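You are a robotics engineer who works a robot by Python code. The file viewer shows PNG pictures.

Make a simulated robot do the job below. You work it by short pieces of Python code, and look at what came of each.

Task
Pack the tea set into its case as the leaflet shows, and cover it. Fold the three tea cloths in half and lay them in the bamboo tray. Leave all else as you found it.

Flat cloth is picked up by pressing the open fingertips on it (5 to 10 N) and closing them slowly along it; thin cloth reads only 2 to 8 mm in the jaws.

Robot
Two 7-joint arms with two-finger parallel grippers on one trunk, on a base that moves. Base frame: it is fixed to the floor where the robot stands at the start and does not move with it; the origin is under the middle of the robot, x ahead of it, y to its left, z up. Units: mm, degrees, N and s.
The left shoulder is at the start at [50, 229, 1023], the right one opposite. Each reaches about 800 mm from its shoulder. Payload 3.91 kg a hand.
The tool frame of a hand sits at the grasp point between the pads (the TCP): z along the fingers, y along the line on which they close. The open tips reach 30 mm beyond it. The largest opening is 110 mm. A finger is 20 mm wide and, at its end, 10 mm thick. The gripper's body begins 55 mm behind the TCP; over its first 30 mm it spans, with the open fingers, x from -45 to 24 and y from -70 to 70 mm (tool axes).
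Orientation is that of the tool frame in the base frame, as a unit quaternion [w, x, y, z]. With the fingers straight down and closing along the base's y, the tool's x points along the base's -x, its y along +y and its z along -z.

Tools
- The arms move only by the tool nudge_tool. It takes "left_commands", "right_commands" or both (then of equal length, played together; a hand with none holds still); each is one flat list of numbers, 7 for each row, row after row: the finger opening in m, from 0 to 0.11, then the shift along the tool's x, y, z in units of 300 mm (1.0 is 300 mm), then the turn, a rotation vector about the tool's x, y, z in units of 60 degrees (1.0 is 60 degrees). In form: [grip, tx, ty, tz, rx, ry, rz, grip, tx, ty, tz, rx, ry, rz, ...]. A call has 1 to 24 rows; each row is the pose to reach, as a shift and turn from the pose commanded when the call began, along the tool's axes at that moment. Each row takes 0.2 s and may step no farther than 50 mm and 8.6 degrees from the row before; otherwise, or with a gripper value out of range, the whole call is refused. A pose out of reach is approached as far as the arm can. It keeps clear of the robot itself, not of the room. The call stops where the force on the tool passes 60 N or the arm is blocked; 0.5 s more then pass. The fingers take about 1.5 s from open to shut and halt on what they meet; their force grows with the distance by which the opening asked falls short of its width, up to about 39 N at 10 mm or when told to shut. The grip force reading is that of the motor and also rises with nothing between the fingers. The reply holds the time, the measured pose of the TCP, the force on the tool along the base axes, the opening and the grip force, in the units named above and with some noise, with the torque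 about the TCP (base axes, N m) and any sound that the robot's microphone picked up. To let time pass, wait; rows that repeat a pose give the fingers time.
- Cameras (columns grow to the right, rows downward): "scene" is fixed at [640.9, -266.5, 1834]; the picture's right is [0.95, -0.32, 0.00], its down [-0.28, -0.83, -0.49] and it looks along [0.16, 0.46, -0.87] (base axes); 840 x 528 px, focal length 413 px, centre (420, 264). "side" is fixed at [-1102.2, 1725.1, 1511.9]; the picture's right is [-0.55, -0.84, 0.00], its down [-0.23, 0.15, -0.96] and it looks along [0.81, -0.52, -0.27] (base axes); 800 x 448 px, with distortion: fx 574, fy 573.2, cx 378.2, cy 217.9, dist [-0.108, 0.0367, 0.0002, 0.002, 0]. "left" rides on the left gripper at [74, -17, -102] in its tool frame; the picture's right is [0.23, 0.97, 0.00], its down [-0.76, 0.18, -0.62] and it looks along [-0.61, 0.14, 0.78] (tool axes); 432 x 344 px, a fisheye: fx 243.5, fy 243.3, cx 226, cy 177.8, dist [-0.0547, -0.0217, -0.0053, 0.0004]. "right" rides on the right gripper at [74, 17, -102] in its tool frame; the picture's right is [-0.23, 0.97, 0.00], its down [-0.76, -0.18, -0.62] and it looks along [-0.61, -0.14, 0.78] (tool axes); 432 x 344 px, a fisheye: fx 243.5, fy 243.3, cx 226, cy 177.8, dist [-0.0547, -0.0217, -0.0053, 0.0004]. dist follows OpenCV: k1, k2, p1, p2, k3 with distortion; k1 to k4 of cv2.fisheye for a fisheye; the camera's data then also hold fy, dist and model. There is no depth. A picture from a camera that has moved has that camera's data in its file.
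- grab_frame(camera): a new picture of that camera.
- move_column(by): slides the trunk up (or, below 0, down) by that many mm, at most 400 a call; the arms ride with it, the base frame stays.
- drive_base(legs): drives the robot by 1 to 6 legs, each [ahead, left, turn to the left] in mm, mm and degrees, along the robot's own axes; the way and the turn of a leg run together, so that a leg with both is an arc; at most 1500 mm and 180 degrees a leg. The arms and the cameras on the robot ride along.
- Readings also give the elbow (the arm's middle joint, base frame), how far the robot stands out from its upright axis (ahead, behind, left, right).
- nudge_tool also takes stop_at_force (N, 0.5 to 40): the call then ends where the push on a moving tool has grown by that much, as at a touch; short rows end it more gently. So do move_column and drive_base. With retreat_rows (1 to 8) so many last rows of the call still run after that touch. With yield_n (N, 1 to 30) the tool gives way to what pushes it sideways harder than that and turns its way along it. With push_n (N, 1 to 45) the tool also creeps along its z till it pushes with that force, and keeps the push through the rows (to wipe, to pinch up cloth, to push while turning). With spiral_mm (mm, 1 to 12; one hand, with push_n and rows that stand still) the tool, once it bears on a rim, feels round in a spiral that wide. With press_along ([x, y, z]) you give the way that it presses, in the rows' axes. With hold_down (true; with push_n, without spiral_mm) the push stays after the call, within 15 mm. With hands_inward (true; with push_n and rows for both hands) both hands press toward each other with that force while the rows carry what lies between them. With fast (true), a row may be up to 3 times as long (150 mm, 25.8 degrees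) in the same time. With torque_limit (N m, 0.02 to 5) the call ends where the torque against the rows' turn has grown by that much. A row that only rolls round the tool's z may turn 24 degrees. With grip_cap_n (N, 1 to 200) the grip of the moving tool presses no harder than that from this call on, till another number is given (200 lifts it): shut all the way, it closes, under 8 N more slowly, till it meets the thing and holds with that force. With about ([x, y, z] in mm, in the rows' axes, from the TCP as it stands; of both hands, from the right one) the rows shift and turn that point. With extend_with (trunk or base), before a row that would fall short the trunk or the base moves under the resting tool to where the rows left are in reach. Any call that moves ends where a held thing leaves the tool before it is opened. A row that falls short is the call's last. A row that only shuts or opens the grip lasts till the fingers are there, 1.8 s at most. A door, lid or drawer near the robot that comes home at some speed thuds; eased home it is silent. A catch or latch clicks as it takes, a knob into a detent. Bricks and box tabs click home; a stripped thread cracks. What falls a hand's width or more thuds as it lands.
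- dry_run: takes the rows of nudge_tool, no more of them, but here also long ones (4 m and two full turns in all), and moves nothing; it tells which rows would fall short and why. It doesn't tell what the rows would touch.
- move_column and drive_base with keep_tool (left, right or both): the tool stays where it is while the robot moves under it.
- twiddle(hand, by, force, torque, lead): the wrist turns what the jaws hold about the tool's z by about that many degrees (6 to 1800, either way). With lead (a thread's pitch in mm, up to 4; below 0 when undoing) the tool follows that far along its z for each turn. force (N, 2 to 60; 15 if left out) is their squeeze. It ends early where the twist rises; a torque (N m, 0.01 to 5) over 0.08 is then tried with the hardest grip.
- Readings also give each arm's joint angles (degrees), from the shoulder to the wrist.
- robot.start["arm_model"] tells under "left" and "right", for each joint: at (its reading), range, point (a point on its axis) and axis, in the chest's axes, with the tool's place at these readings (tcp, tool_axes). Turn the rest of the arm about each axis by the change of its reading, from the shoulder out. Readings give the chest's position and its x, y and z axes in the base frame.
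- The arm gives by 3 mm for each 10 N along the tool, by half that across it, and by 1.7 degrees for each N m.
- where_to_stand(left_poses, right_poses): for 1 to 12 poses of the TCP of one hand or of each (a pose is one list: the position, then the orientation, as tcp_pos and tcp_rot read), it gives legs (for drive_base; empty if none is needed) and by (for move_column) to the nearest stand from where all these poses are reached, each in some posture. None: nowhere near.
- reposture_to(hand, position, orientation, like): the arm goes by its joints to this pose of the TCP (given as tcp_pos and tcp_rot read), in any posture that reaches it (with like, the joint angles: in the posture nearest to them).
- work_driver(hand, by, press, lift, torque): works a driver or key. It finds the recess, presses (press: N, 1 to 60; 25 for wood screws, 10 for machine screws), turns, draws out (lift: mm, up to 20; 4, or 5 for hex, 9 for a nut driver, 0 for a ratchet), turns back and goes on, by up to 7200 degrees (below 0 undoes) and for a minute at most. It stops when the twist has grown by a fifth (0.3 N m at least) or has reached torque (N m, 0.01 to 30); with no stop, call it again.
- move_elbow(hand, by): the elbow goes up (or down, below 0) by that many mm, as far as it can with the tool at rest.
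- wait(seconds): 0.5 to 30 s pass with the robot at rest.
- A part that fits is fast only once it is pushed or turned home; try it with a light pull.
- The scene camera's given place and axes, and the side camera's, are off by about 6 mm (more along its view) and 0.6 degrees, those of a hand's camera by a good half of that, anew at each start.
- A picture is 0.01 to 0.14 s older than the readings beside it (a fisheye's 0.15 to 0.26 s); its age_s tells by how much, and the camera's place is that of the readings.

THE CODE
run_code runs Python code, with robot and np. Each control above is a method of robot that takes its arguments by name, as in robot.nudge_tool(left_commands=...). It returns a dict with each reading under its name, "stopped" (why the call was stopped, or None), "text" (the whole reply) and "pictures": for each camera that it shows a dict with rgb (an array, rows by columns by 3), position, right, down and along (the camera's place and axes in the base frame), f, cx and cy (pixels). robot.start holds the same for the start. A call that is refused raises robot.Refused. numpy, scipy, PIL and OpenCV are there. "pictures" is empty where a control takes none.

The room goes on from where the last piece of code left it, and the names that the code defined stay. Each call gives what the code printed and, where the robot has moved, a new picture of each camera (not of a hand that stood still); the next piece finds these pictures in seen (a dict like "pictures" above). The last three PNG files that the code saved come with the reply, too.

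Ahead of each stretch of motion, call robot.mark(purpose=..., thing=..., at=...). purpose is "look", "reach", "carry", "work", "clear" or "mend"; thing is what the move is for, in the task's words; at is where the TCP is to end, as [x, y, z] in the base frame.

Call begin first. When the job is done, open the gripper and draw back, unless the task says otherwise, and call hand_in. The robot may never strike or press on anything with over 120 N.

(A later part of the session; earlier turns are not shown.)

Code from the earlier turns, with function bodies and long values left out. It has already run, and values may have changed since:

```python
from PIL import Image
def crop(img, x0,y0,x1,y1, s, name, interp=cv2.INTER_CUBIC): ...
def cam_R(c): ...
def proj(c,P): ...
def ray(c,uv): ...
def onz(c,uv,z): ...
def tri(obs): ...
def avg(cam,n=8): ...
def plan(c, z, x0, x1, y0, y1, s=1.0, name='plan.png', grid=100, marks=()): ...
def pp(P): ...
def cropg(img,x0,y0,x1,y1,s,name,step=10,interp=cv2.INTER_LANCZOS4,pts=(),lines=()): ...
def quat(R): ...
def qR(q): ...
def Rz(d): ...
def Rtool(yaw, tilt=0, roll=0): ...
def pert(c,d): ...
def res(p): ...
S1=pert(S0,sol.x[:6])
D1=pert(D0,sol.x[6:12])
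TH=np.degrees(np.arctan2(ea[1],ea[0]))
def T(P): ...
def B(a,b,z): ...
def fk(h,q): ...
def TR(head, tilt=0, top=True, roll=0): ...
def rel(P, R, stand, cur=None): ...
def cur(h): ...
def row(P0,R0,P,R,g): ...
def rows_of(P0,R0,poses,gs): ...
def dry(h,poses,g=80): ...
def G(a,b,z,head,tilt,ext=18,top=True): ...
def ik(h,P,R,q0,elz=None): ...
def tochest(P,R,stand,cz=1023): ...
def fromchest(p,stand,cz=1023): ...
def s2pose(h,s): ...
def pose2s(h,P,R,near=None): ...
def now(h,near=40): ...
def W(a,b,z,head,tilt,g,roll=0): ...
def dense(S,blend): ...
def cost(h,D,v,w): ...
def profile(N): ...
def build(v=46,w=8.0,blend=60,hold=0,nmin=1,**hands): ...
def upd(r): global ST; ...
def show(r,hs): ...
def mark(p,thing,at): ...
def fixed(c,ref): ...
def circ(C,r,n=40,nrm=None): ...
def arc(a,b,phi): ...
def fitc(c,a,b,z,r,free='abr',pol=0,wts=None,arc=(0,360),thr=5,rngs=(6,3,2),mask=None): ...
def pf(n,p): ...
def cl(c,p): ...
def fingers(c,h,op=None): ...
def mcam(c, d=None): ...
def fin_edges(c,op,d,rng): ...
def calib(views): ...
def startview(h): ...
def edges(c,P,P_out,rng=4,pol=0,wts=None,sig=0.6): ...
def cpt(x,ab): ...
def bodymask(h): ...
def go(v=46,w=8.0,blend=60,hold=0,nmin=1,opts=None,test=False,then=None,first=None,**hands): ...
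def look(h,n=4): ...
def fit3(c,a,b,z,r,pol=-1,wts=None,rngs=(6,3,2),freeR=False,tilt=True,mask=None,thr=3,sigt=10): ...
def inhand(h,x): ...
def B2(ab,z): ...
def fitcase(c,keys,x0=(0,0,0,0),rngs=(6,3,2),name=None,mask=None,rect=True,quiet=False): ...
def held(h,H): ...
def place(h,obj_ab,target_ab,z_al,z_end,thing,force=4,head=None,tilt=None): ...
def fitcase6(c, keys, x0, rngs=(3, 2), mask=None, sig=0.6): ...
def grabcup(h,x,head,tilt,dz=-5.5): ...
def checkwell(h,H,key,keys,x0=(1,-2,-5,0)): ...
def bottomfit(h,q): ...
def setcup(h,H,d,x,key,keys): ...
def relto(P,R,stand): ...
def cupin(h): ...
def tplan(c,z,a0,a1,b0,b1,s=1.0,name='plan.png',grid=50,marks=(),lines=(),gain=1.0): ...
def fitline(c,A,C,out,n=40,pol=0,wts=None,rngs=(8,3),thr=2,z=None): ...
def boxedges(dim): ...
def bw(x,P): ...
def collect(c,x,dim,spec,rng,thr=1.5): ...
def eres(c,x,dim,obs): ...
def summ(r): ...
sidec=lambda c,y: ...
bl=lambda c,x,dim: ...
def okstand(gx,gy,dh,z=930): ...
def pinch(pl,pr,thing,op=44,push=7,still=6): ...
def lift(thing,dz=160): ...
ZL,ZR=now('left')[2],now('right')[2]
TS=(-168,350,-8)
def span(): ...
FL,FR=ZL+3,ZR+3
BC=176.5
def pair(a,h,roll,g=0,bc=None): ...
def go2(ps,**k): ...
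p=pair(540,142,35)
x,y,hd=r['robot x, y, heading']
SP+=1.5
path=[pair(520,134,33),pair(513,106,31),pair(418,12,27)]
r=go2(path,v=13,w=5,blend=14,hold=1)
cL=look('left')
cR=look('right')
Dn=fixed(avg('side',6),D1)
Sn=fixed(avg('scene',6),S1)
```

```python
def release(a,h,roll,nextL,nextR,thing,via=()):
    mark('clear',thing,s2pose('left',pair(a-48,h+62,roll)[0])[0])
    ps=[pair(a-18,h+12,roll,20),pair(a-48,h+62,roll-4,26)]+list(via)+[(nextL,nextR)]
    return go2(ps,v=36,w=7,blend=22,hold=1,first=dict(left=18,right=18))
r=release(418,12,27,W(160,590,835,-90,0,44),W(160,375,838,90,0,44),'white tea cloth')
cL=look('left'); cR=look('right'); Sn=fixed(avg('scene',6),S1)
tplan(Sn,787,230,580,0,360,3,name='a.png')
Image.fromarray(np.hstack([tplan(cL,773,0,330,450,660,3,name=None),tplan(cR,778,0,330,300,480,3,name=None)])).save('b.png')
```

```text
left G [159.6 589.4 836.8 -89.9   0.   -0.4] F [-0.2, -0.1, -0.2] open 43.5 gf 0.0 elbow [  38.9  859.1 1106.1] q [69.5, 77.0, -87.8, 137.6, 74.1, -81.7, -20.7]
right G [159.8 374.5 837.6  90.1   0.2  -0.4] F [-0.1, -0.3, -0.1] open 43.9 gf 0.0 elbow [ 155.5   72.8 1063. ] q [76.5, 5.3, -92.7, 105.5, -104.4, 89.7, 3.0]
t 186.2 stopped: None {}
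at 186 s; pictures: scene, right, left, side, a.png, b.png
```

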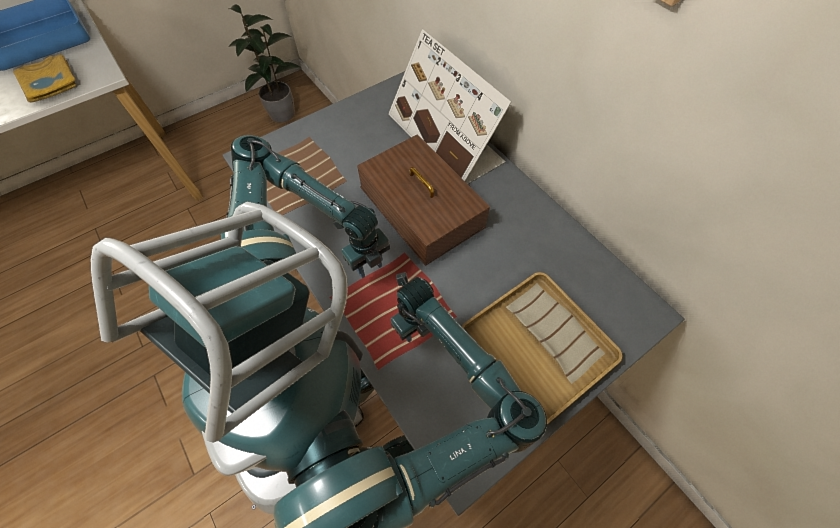

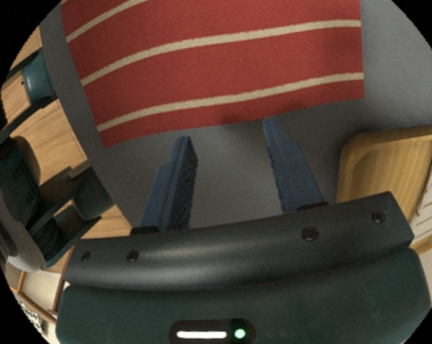

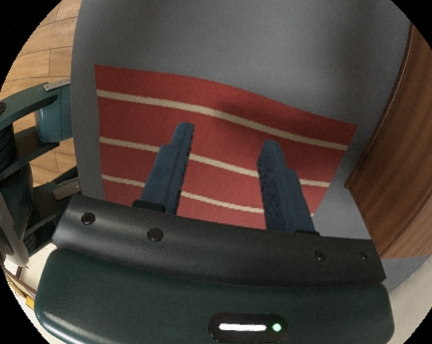

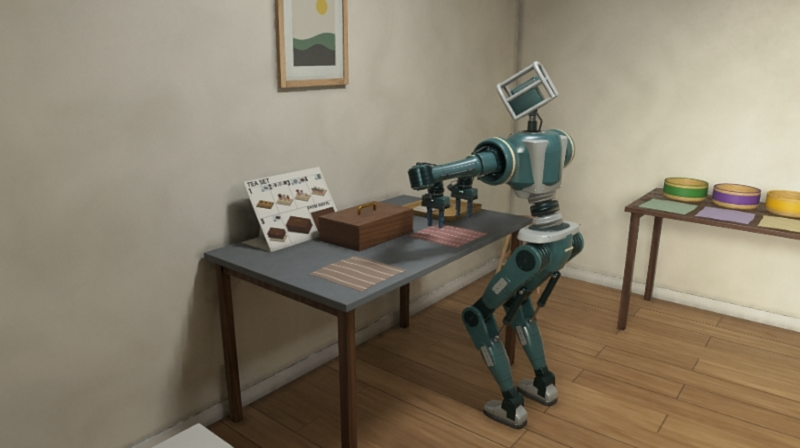

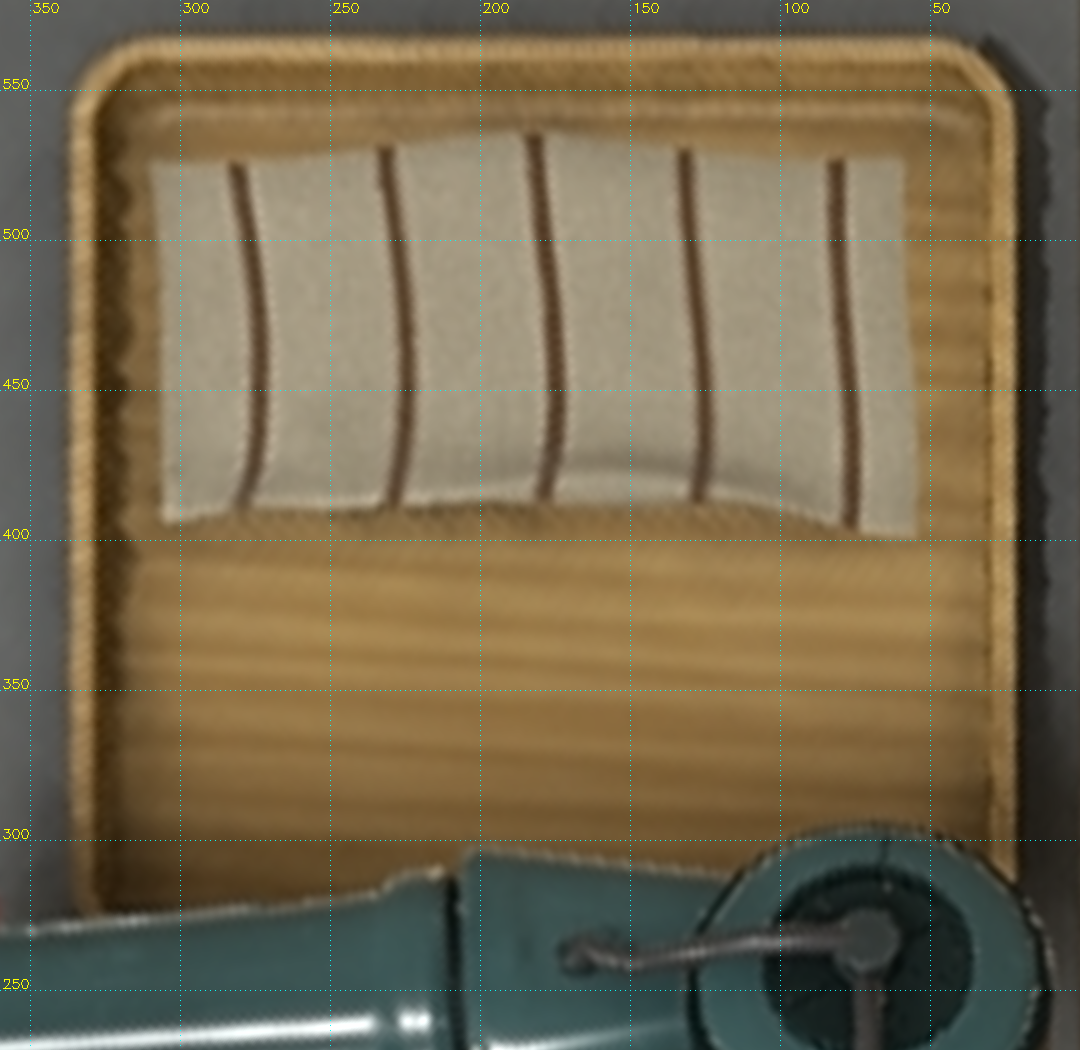

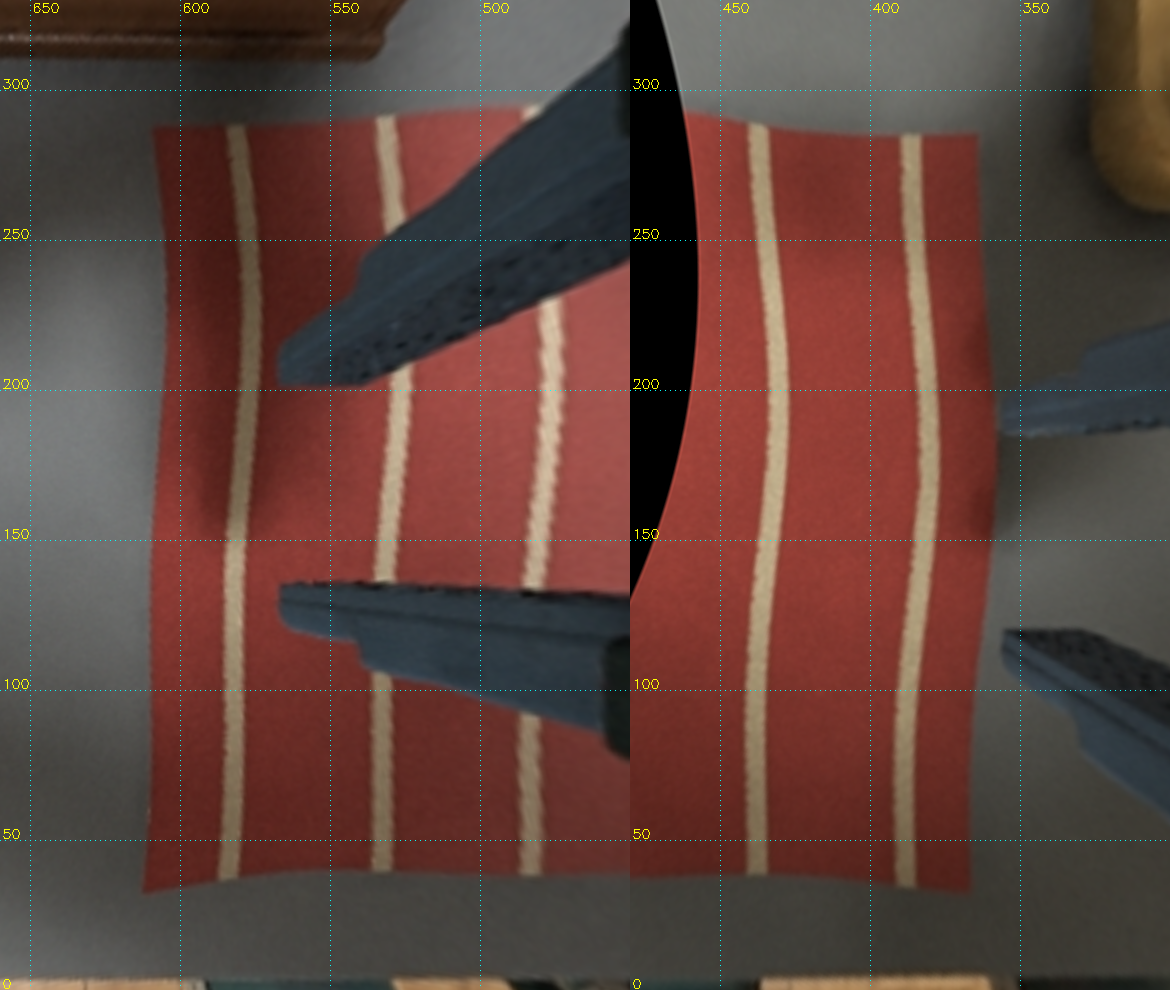

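```python
r=pinch(W(161.6,591,781,-90.5,0,44),W(159.5,375.5,784,89.5,0,44),'red tea cloth',still=5)
assert 1.5<r['left_opening']<9 and 1.5<r['right_opening']<9
ZL,ZR=now('left')[2],now('right')[2]; SP=span()-1.0
sl=now('left',-90); sr=now('right',90); tl=sl.copy(); tr=sr.copy(); tl[2]+=160; tr[2]+=160; tl[4:6]=0; tr[4:6]=0
mark('work','red tea cloth',s2pose('left',tl)[0])
go(v=20,test=True,left=[tl],right=[tr])
tl[0]+=25; tr[0]+=25; tl[1]-=25; tr[1]-=25
go(v=20,test=True,left=[tl],right=[tr]);
```

```text
left G [162.  590.7 780.8 -90.4   0.2  -0. ] F [-0.6, -0.7, -0.2] open 43.5 gf 0.0 elbow [  44.7  854.1 1088.1] q [62.4, 74.3, -91.9, 132.8, 64.5, -74.6, -20.8]
right G [159.  375.  783.8  89.6  -0.    0.4] F [0.0, 0.0, -0.1] open 43.9 gf 0.0 elbow [ 148.2   76.1 1037. ] q [71.7, 4.9, -97.7, 101.4, -109.4, 85.0, 1.5]
t 187.6 stopped: None {}
left G [161.2 590.7 778.  -90.6  -0.1   0.2] F [-1.5, 0.0, 7.5] open 2.3 gf 38.8 elbow [  45.5  853.  1087.1] q [61.7, 74.0, -92.0, 132.7, 63.6, -74.5, -20.6]
right G [159.1 375.7 781.9  89.4   0.    0.2] F [1.1, 0.7, 6.4] open 2.5 gf 38.7 elbow [ 147.4   77.5 1035.9] q [71.5, 4.7, -97.8, 101.1, -109.8, 84.8, 1.7]
t 193.4 stopped: None {}
10 rows: every row is in reach
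10 rows: every row is in reach
at 193 s; pictures: scene, right, left, side
```

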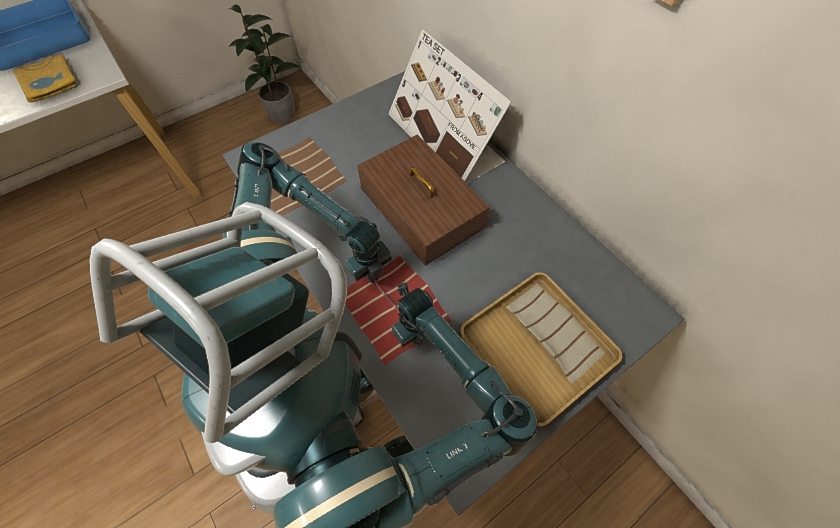

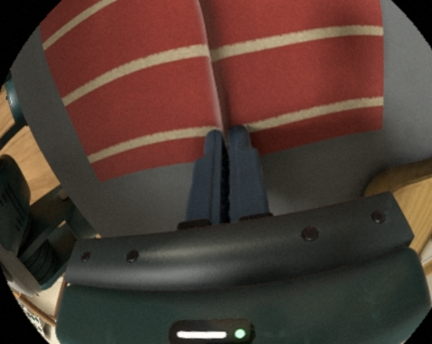

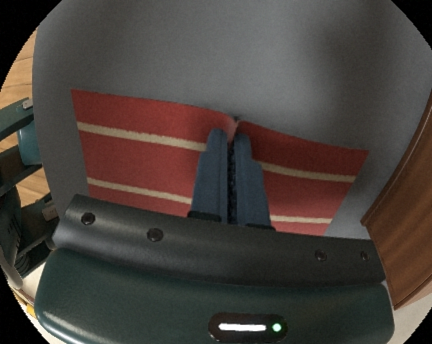

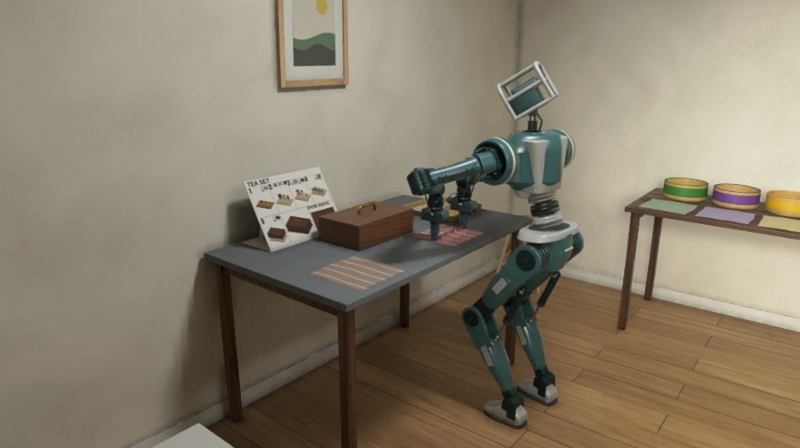

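```python
FL,FR=ZL+3,ZR+3; BC=174
tl=sl.copy(); tr=sr.copy(); tl[2]+=162; tr[2]+=162; tl[4:6]=0; tr[4:6]=0
p=pair(406,146,28)
mark('work','red tea cloth',s2pose('left',p[0])[0])
r=go2([(tl,tr),p],v=27,w=5,blend=30,hold=1)
cL=look('left'); cR=look('right'); Dn=fixed(avg('side',6),D1); Sn=fixed(avg('scene',6),S1)
cropg(Dn['rgb'],390,140,510,240,8,'a.png',step=0); cropg(Sn['rgb'],440,220,650,440,4,'b.png',step=0);
```

```text
left G [406.9 282.1 924.9 -89.9   0.   27.8] F [-0.4, 1.0, -0.3] open 2.3 gf 38.8 elbow [ 226.1  571.9 1108.8] q [84.6, 10.6, -85.9, 82.1, 57.1, -86.9, -11.0]
right G [406.3  67.2 928.2  89.8  -0.4 -28. ] F [0.1, -0.2, -0.6] open 2.5 gf 38.7 elbow [  62.9 -110.2 1109.9] q [82.9, 44.5, -82.5, 92.9, -113.9, 72.1, -46.8]
t 198.4 stopped: None {}
at 199 s; pictures: scene, right, left, side, a.png, b.png
```

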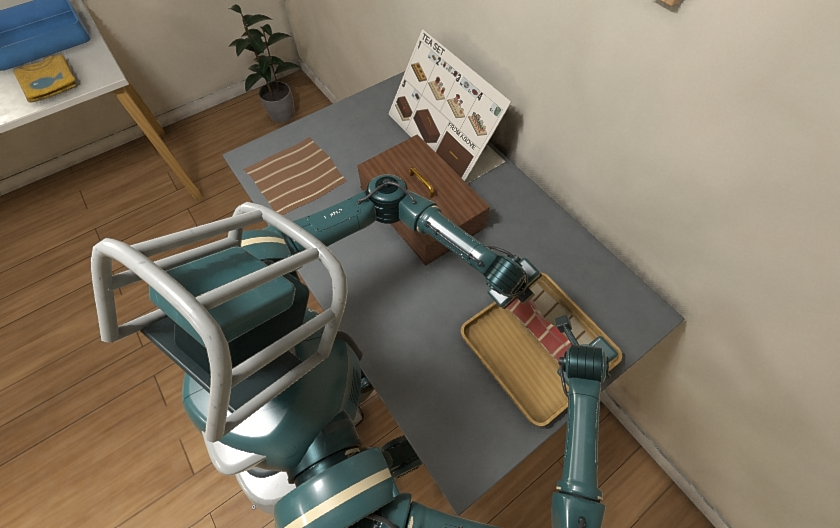

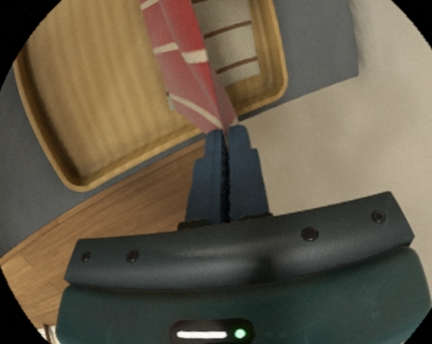

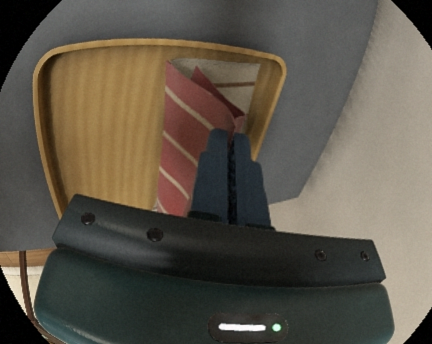

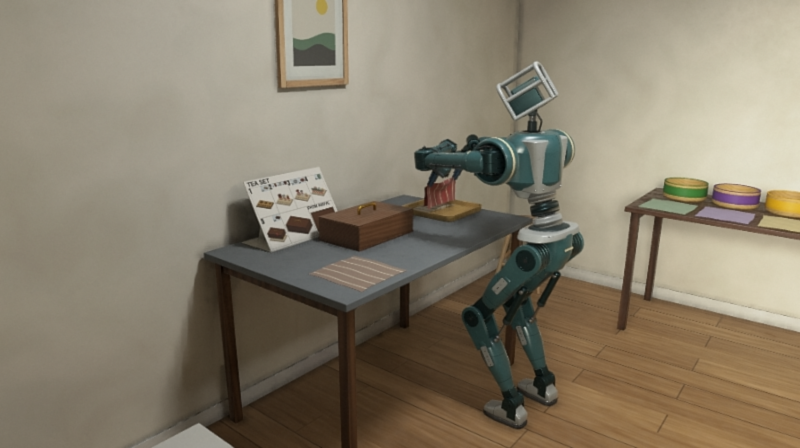

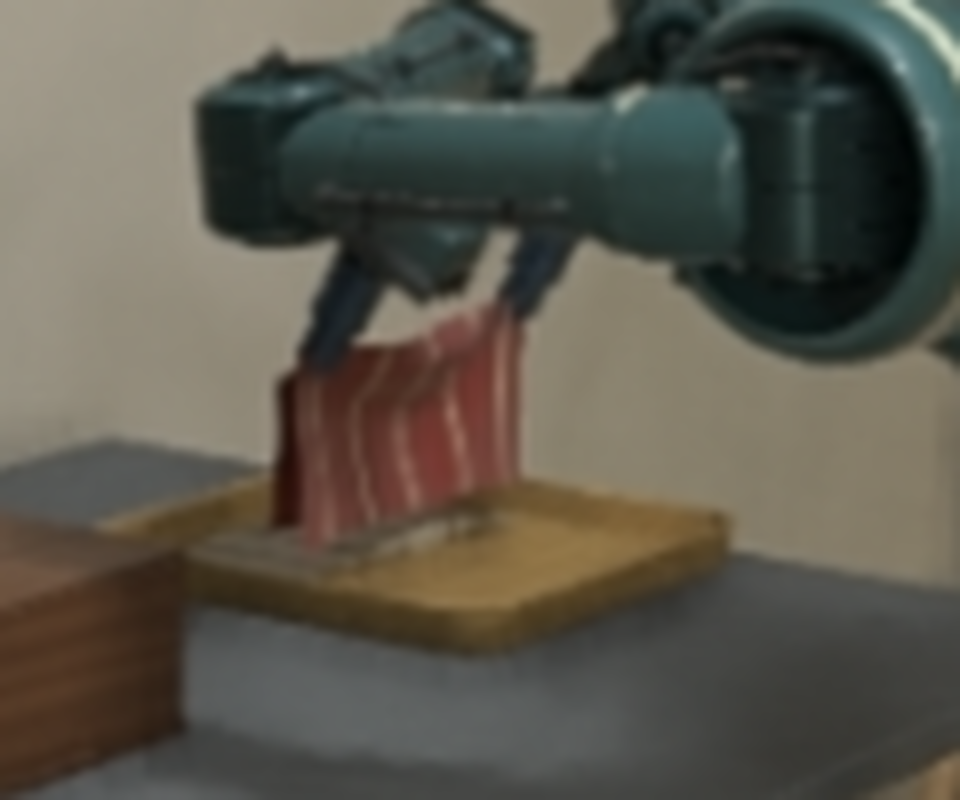

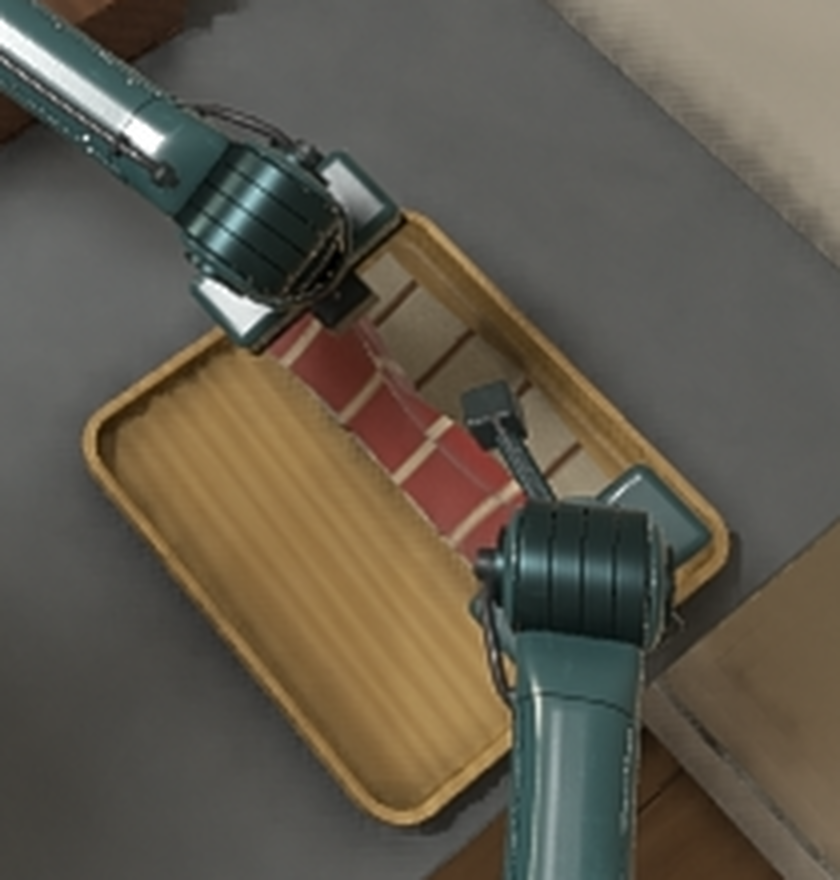

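```python
SP+=2.0
path=[pair(417,119,28),pair(402,103,28),pair(302,12,25)]
mark('carry','red tea cloth',s2pose('left',path[-1][0])[0])
r=go2(path,v=13,w=5,blend=10,hold=1)
cL=look('left'); cR=look('right'); Sn=fixed(avg('scene',6),S1)
cropg(Sn['rgb'],440,250,650,440,4,'b.png',step=0)
Image.fromarray(np.hstack([tplan(cL,FL+3,230,480,150,350,3,name=None,gain=1.3),tplan(cR,FR+3,230,480,0,200,3,name=None,gain=1.3)])).save('c.png')
```

```text
left G [302.6 282.1 792.2 -90.   -0.2  25.1] F [-0.4, 0.6, 0.1] open 2.3 gf 39.2 elbow [ 210.4  578.8 1036.8] q [71.6, 11.4, -96.0, 95.7, 45.7, -85.1, 6.7]
right G [301.9  66.6 796.3  90.4   0.6 -25.1] F [0.1, -0.2, -0.4] open 2.5 gf 39.6 elbow [   2.3 -144.1 1064.9] q [68.1, 55.4, -89.6, 110.0, -128.7, 62.0, -34.0]
t 203.2 stopped: None {}
at 203 s; pictures: scene, right, left, side, b.png, c.png
```

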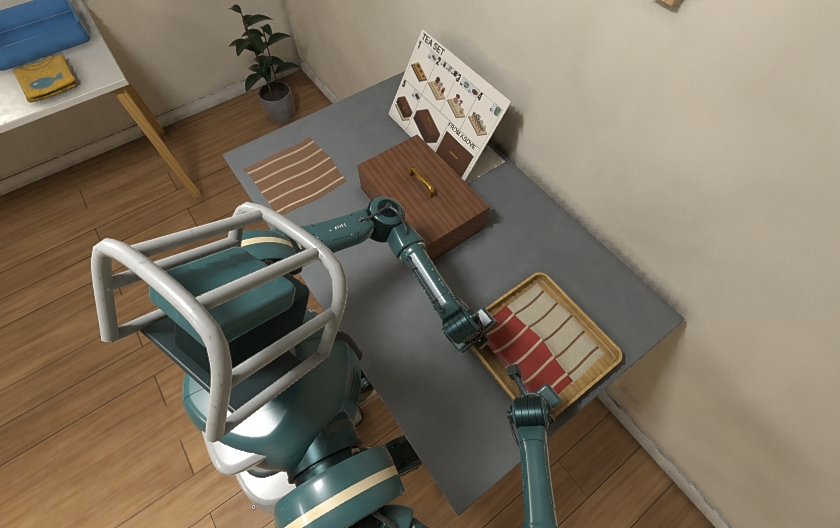

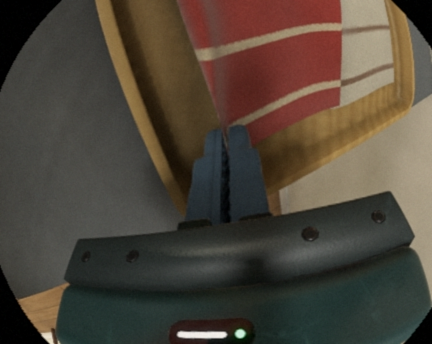

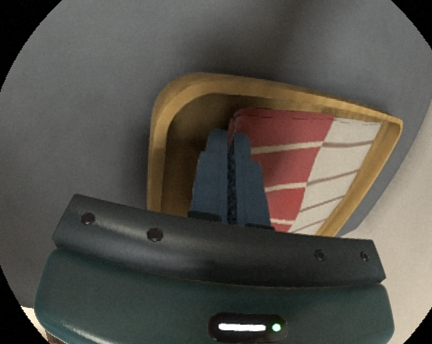

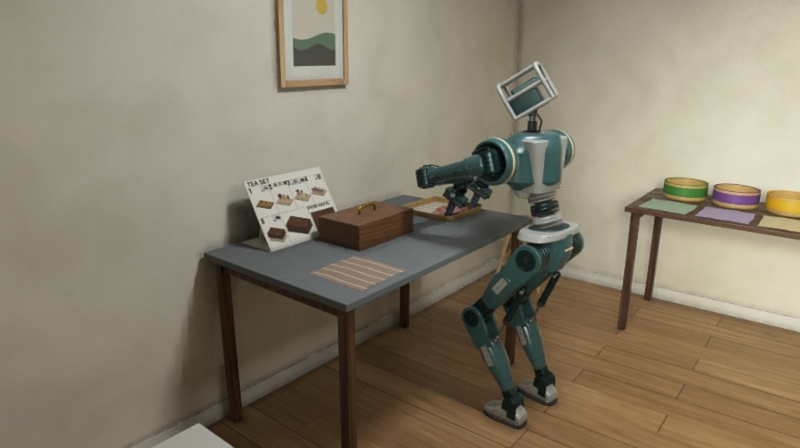

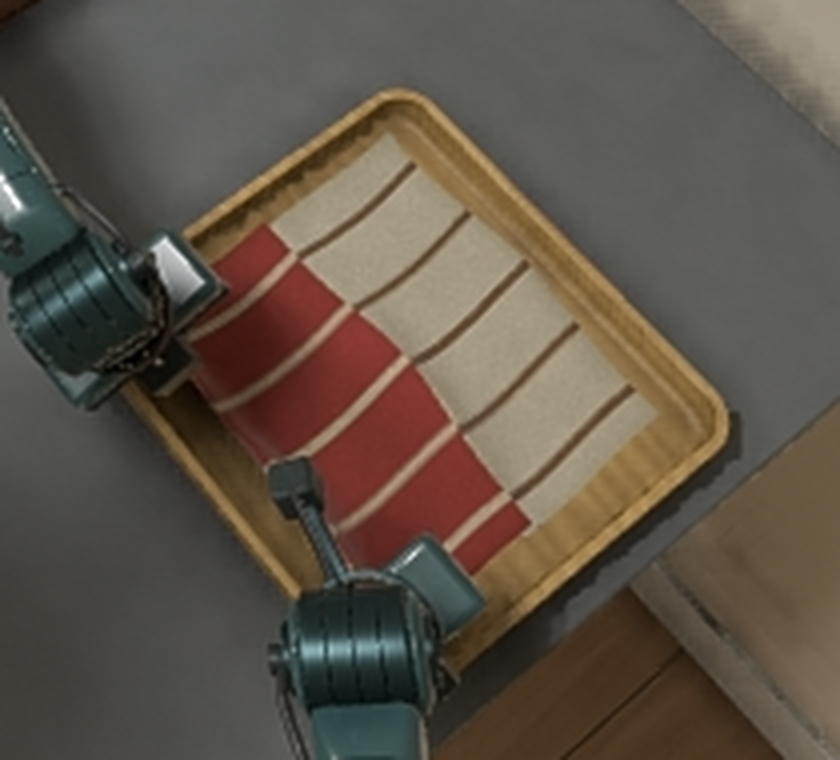

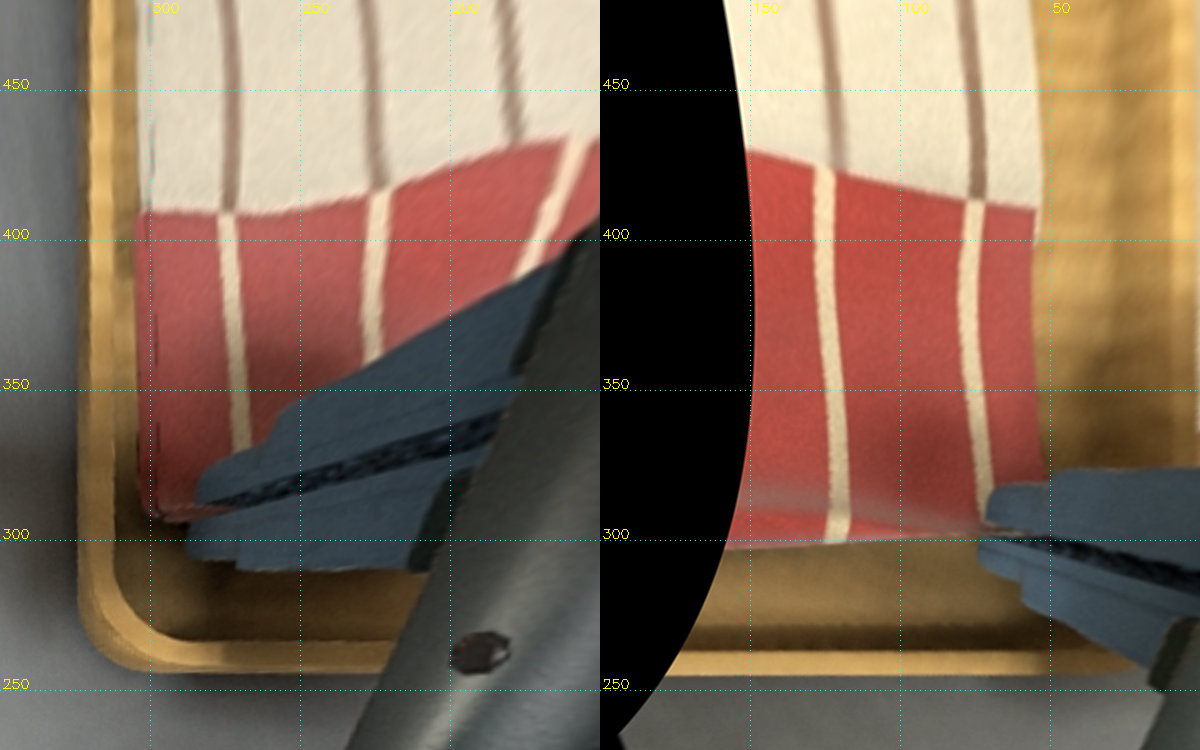

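```python
BS=(-165,915,-7.7)
nl=pose2s('left',*relto(*s2pose('left',W(161,1175,835,-90,0,44)),BS),-90); nr=pose2s('right',*relto(*s2pose('right',W(161,958,838,90,0,44)),BS),90); nl[6]=nr[6]=44; print(nl,nr)
mark('clear','red tea cloth',s2pose('left',nl)[0])
r=go2([pair(295,22,25,18),pair(280,62,22,24),(nl,nr)],v=34,w=7,blend=14,first=dict(left=16,right=16))
mark('reach','brown tea cloth',s2pose('left',W(161,1175,835,-90,0,44))[0])
r=upd(robot.drive_base(legs=[arc(*BS)])); show(r,['left','right']); x,y,hd=r['robot x, y, heading']; print(T([x,y,0]),hd-TH)
cL=look('left'); cR=look('right'); Sn=fixed(avg('scene',6),S1); Dn=fixed(avg('side',6),D1)
tplan(Sn,787,230,580,0,360,3,name='a.png')
Image.fromarray(np.hstack([tplan(cL,773,0,330,1040,1250,3,name=None),tplan(cR,778,0,330,890,1070,3,name=None)])).save('b.png')
cropg(Dn['rgb'],400,180,500,230,10,'c.png',step=0);
```

```text
[164.7 615.6 835.  -90.   -0.    0.   44. ] [164.8 398.6 838.   90.   -0.    0.   44. ]
left G [164.6 615.7 833.7 -90.1   0.4   0.3] F [-0.2, -0.2, 0.0] open 43.9 gf 0.1 elbow [  13.1  870.1 1115. ] q [69.0, 82.4, -87.9, 136.4, 74.2, -78.9, -27.2]
right G [165.5 399.3 837.1  89.7  -0.2   0.1] F [0.2, -0.1, -0.2] open 43.5 gf 0.1 elbow [ 151.3  100.4 1038. ] q [71.4, 0.4, -88.0, 99.8, -108.0, 95.1, 1.1]
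t 206.9 stopped: None {}
left G [ 151.8 1175.8  833.6  -89.5    0.4    0.3] F [-0.1, -0.1, -0.4] open 43.9 gf 0.0 elbow [  -2.7 1428.1 1115. ] q [69.0, 82.2, -87.9, 136.4, 74.2, -78.9, -27.1]
right G [154.9 959.1 837.1  90.4  -0.2   0.1] F [0.1, -0.3, 0.0] open 43.5 gf 0.0 elbow [ 143.3  660.  1038.1] q [71.4, 0.5, -88.0, 99.9, -108.0, 95.0, 1.0]
t 212.1 stopped: None {}
[-176.5  911.5    0. ] -6.981614646899423
at 212 s; pictures: scene, right, left, side, a.png, b.png, c.png
```

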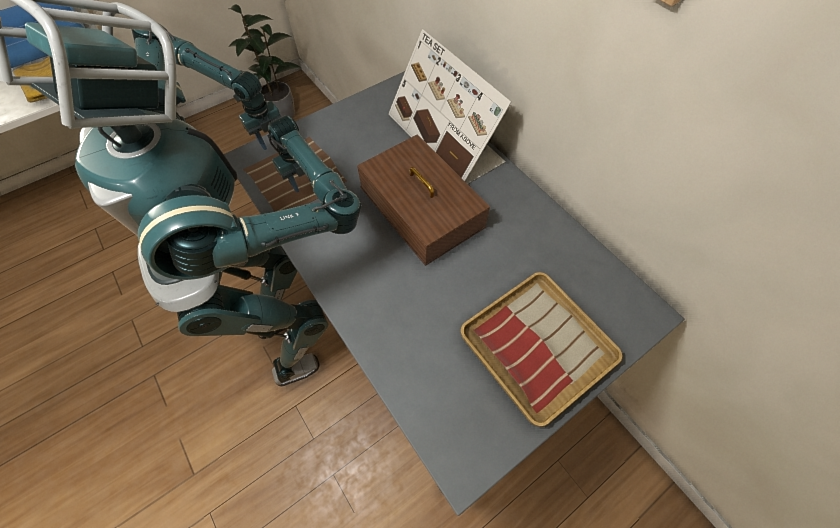

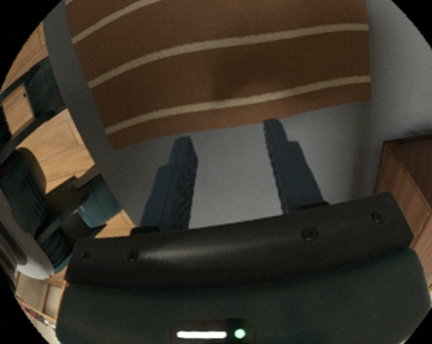

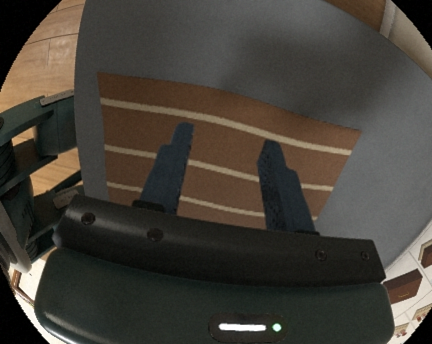

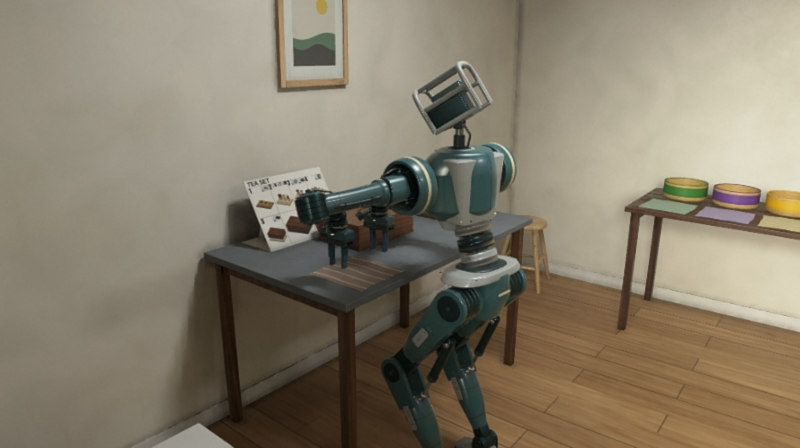

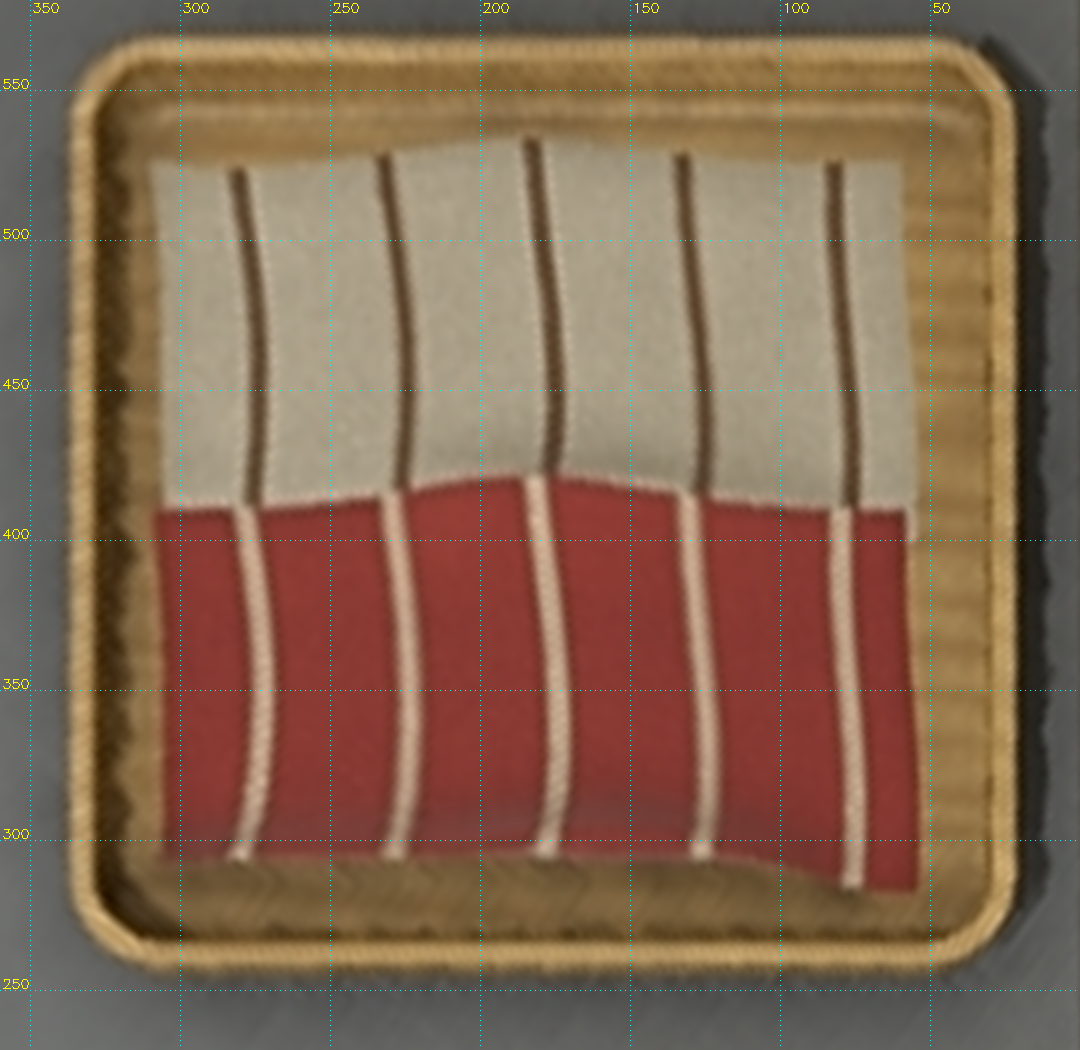

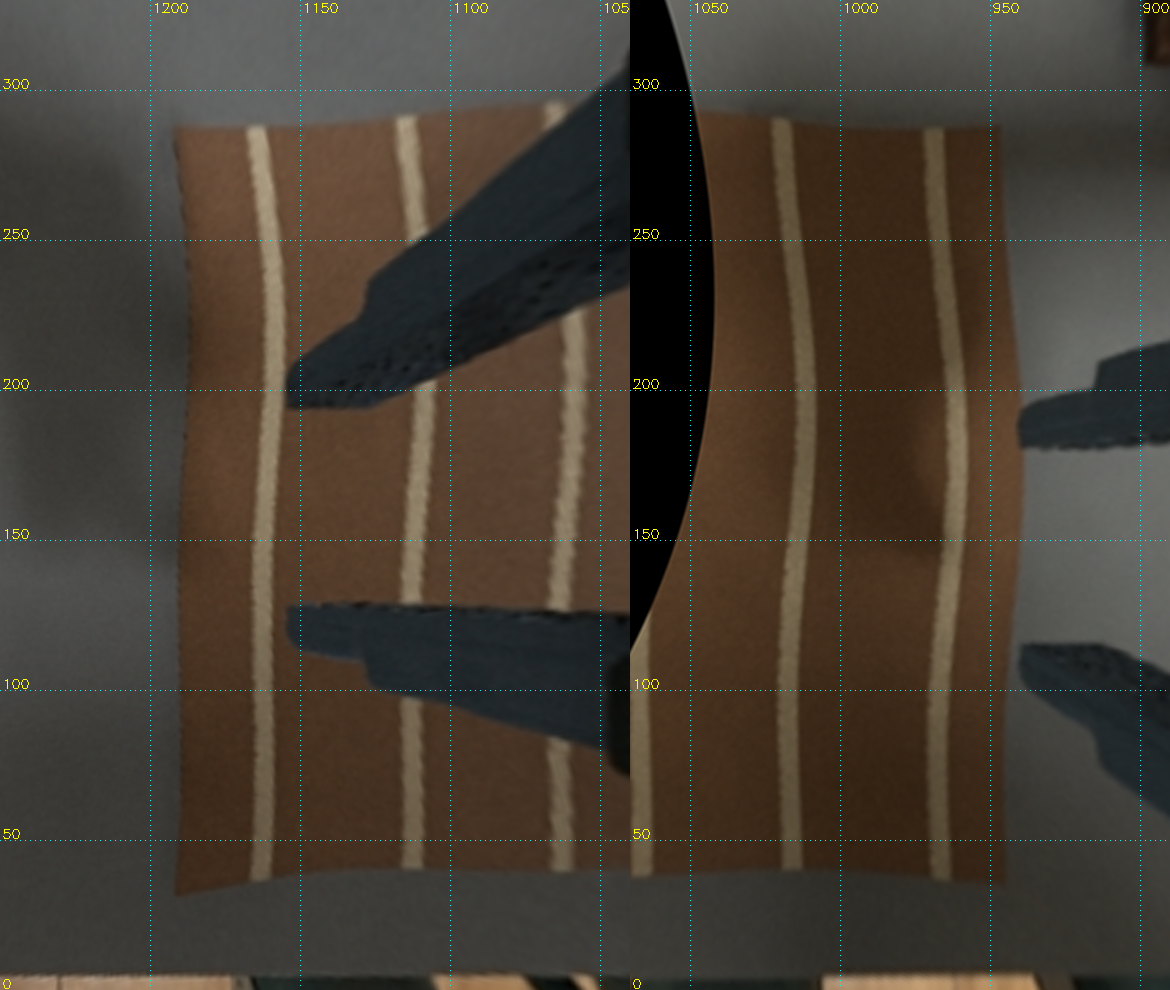

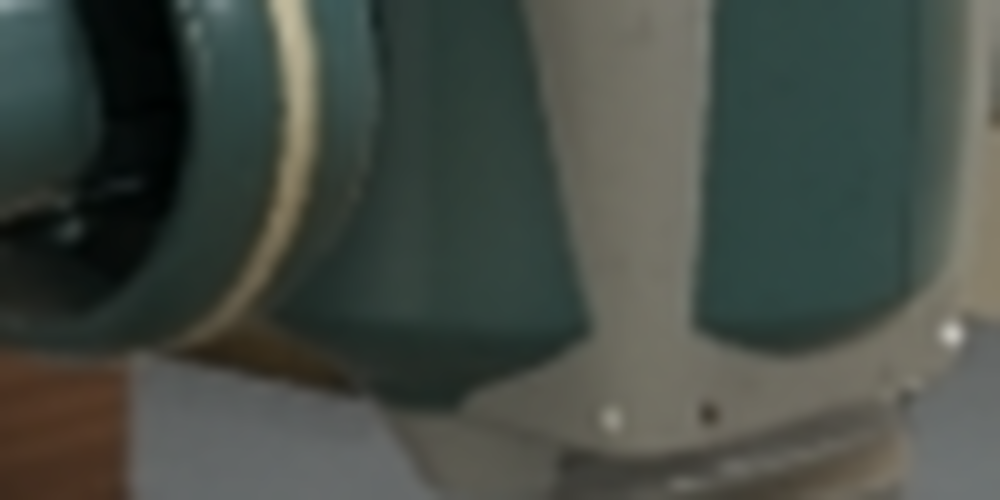

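```python
r=pinch(W(161.5,1173,781,-90,0,44),W(162,957,784.5,90,0,44),'brown tea cloth',still=5)
assert 1.5<r['left_opening']<9 and 1.5<r['right_opening']<9
ZL,ZR=now('left')[2],now('right')[2]; SP=span()+0.8
r=lift('brown tea cloth',165)
Dn=fixed(avg('side',6),D1); cropg(Dn['rgb'],300,170,420,300,7,'a.png',step=0);
```

```text
left G [ 161.8 1172.8  780.8  -90.1   -0.3   -0. ] F [0.1, -0.5, 0.0] open 43.9 gf 0.1 elbow [  18.4 1418.4 1095. ] q [63.0, 77.0, -91.4, 130.0, 66.9, -73.4, -26.7]
right G [162.4 956.9 784.6  89.9   0.1  -0.1] F [0.1, -0.2, 0.1] open 43.5 gf 0.1 elbow [ 135.1  657.1 1015.9] q [67.3, 1.2, -92.6, 95.8, -113.0, 89.2, -1.5]
t 213.5 stopped: None {}
left G [ 161.3 1172.1  778.   -90.1   -0.2    0.3] F [0.3, 0.3, 6.8] open 2.9 gf 9.0 elbow [  18.5 1418.6 1094.1] q [62.4, 76.8, -91.5, 130.0, 65.8, -72.8, -26.2]
right G [161.7 957.7 781.8  90.1   0.3  -0. ] F [-1.5, -0.9, 6.5] open 2.7 gf 17.3 elbow [ 134.1  657.5 1015. ] q [67.1, 1.1, -92.9, 95.4, -113.1, 88.8, -1.9]
t 222.8 stopped: None {}
left G [ 161.7 1172.6  940.   -90.    -0.    -0.2] F [0.5, -2.7, 0.0] open 2.7 gf 9.6 elbow [   4.3 1427.1 1130.1] q [80.0, 81.6, -73.5, 136.7, 94.0, -95.6, -28.0]
right G [162.  958.  943.6  90.3  -0.1  -0.1] F [-0.5, 2.2, -0.3] open 2.7 gf 17.7 elbow [ 159.2  660.5 1122. ] q [87.1, 0.0, -82.4, 100.6, -91.5, 98.1, 3.2]
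t 225.3 stopped: None {}
at 226 s; pictures: scene, right, left, side, a.png
```

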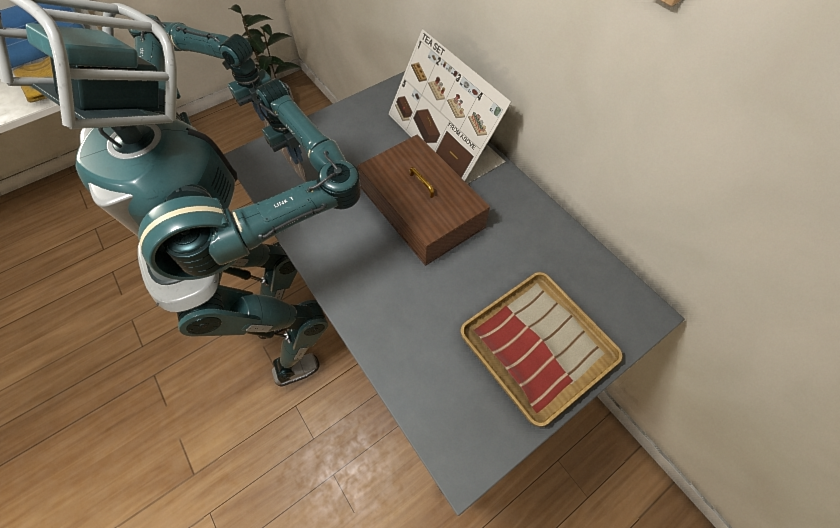

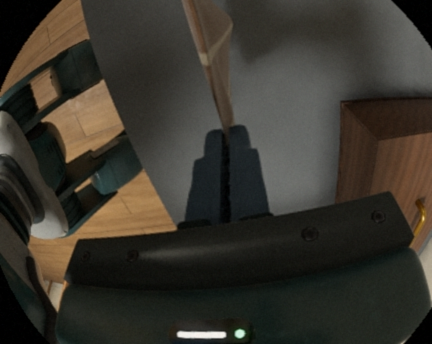

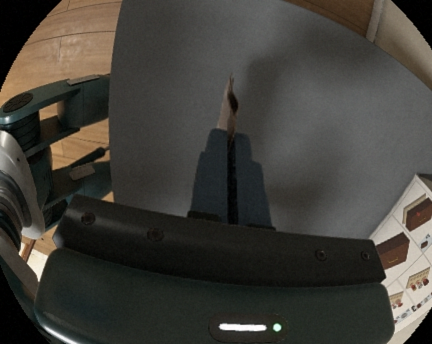

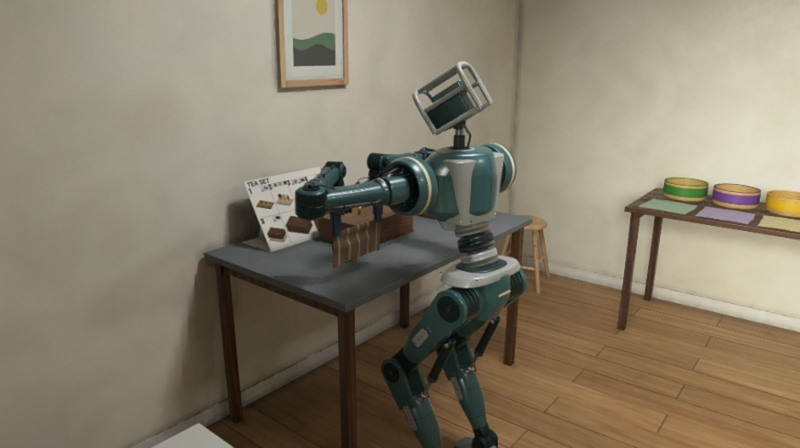

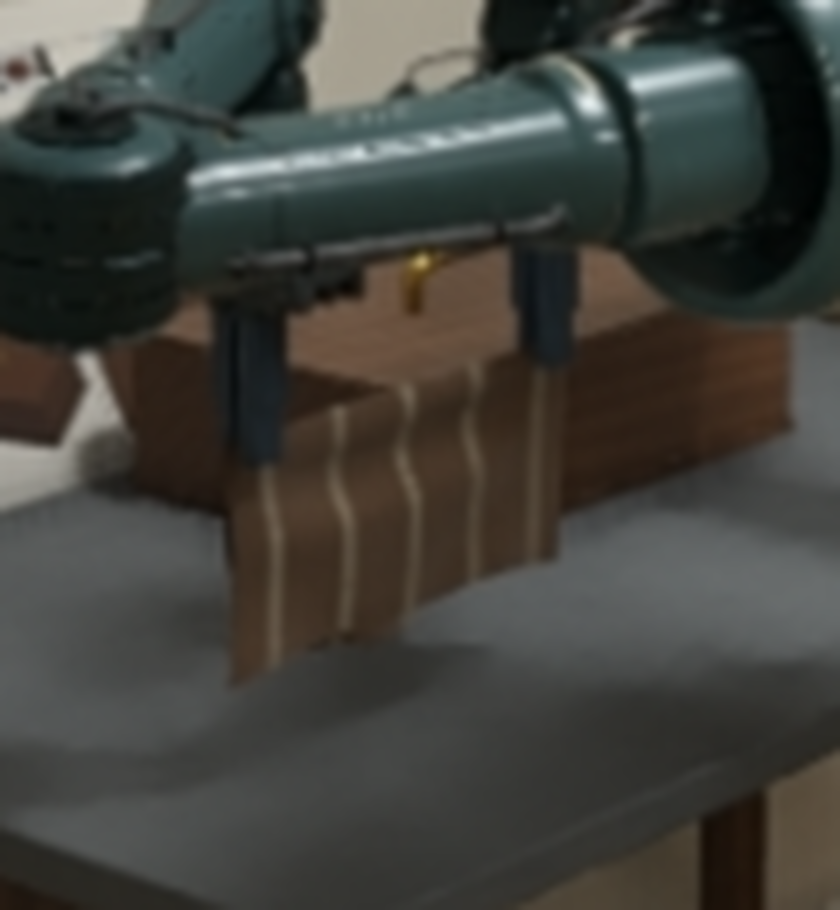

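```python
FL,FR=ZL+3,ZR+3; BC=174.5; SP=span()-0.3
mark('carry','brown tea cloth',s2pose('left',pair(480,150,32)[0])[0])
r=upd(robot.drive_base(legs=[arc(-170,352,-7.7)])); show(r,['left','right']); x,y,hd=r['robot x, y, heading']; print(T([x,y,0]),hd-TH)
cR=look('right',8); Dn=fixed(avg('side',10),D1)
cropg(Dn['rgb'],400,185,490,230,14,'a.png',step=5); cropg(cR['rgb'],260,100,432,230,7,'b.png',step=10);
```

```text
left G [172.2 602.5 939.5 -90.5  -0.   -0.2] F [0.7, -2.2, 0.0] open 2.7 gf 9.3 elbow [  17.7  857.2 1130. ] q [79.9, 81.5, -73.6, 136.6, 93.9, -95.6, -28.0]
right G [170.1 387.6 943.2  89.6  -0.1  -0.1] F [-0.5, 2.2, -0.1] open 2.7 gf 17.0 elbow [ 164.8   89.9 1122.1] q [87.1, 0.1, -82.4, 100.6, -91.6, 98.0, 3.2]
t 231.5 stopped: None {}
[-164.9  345.1    0. ] -7.481614646899423
at 231 s; pictures: scene, right, left, side, a.png, b.png
```

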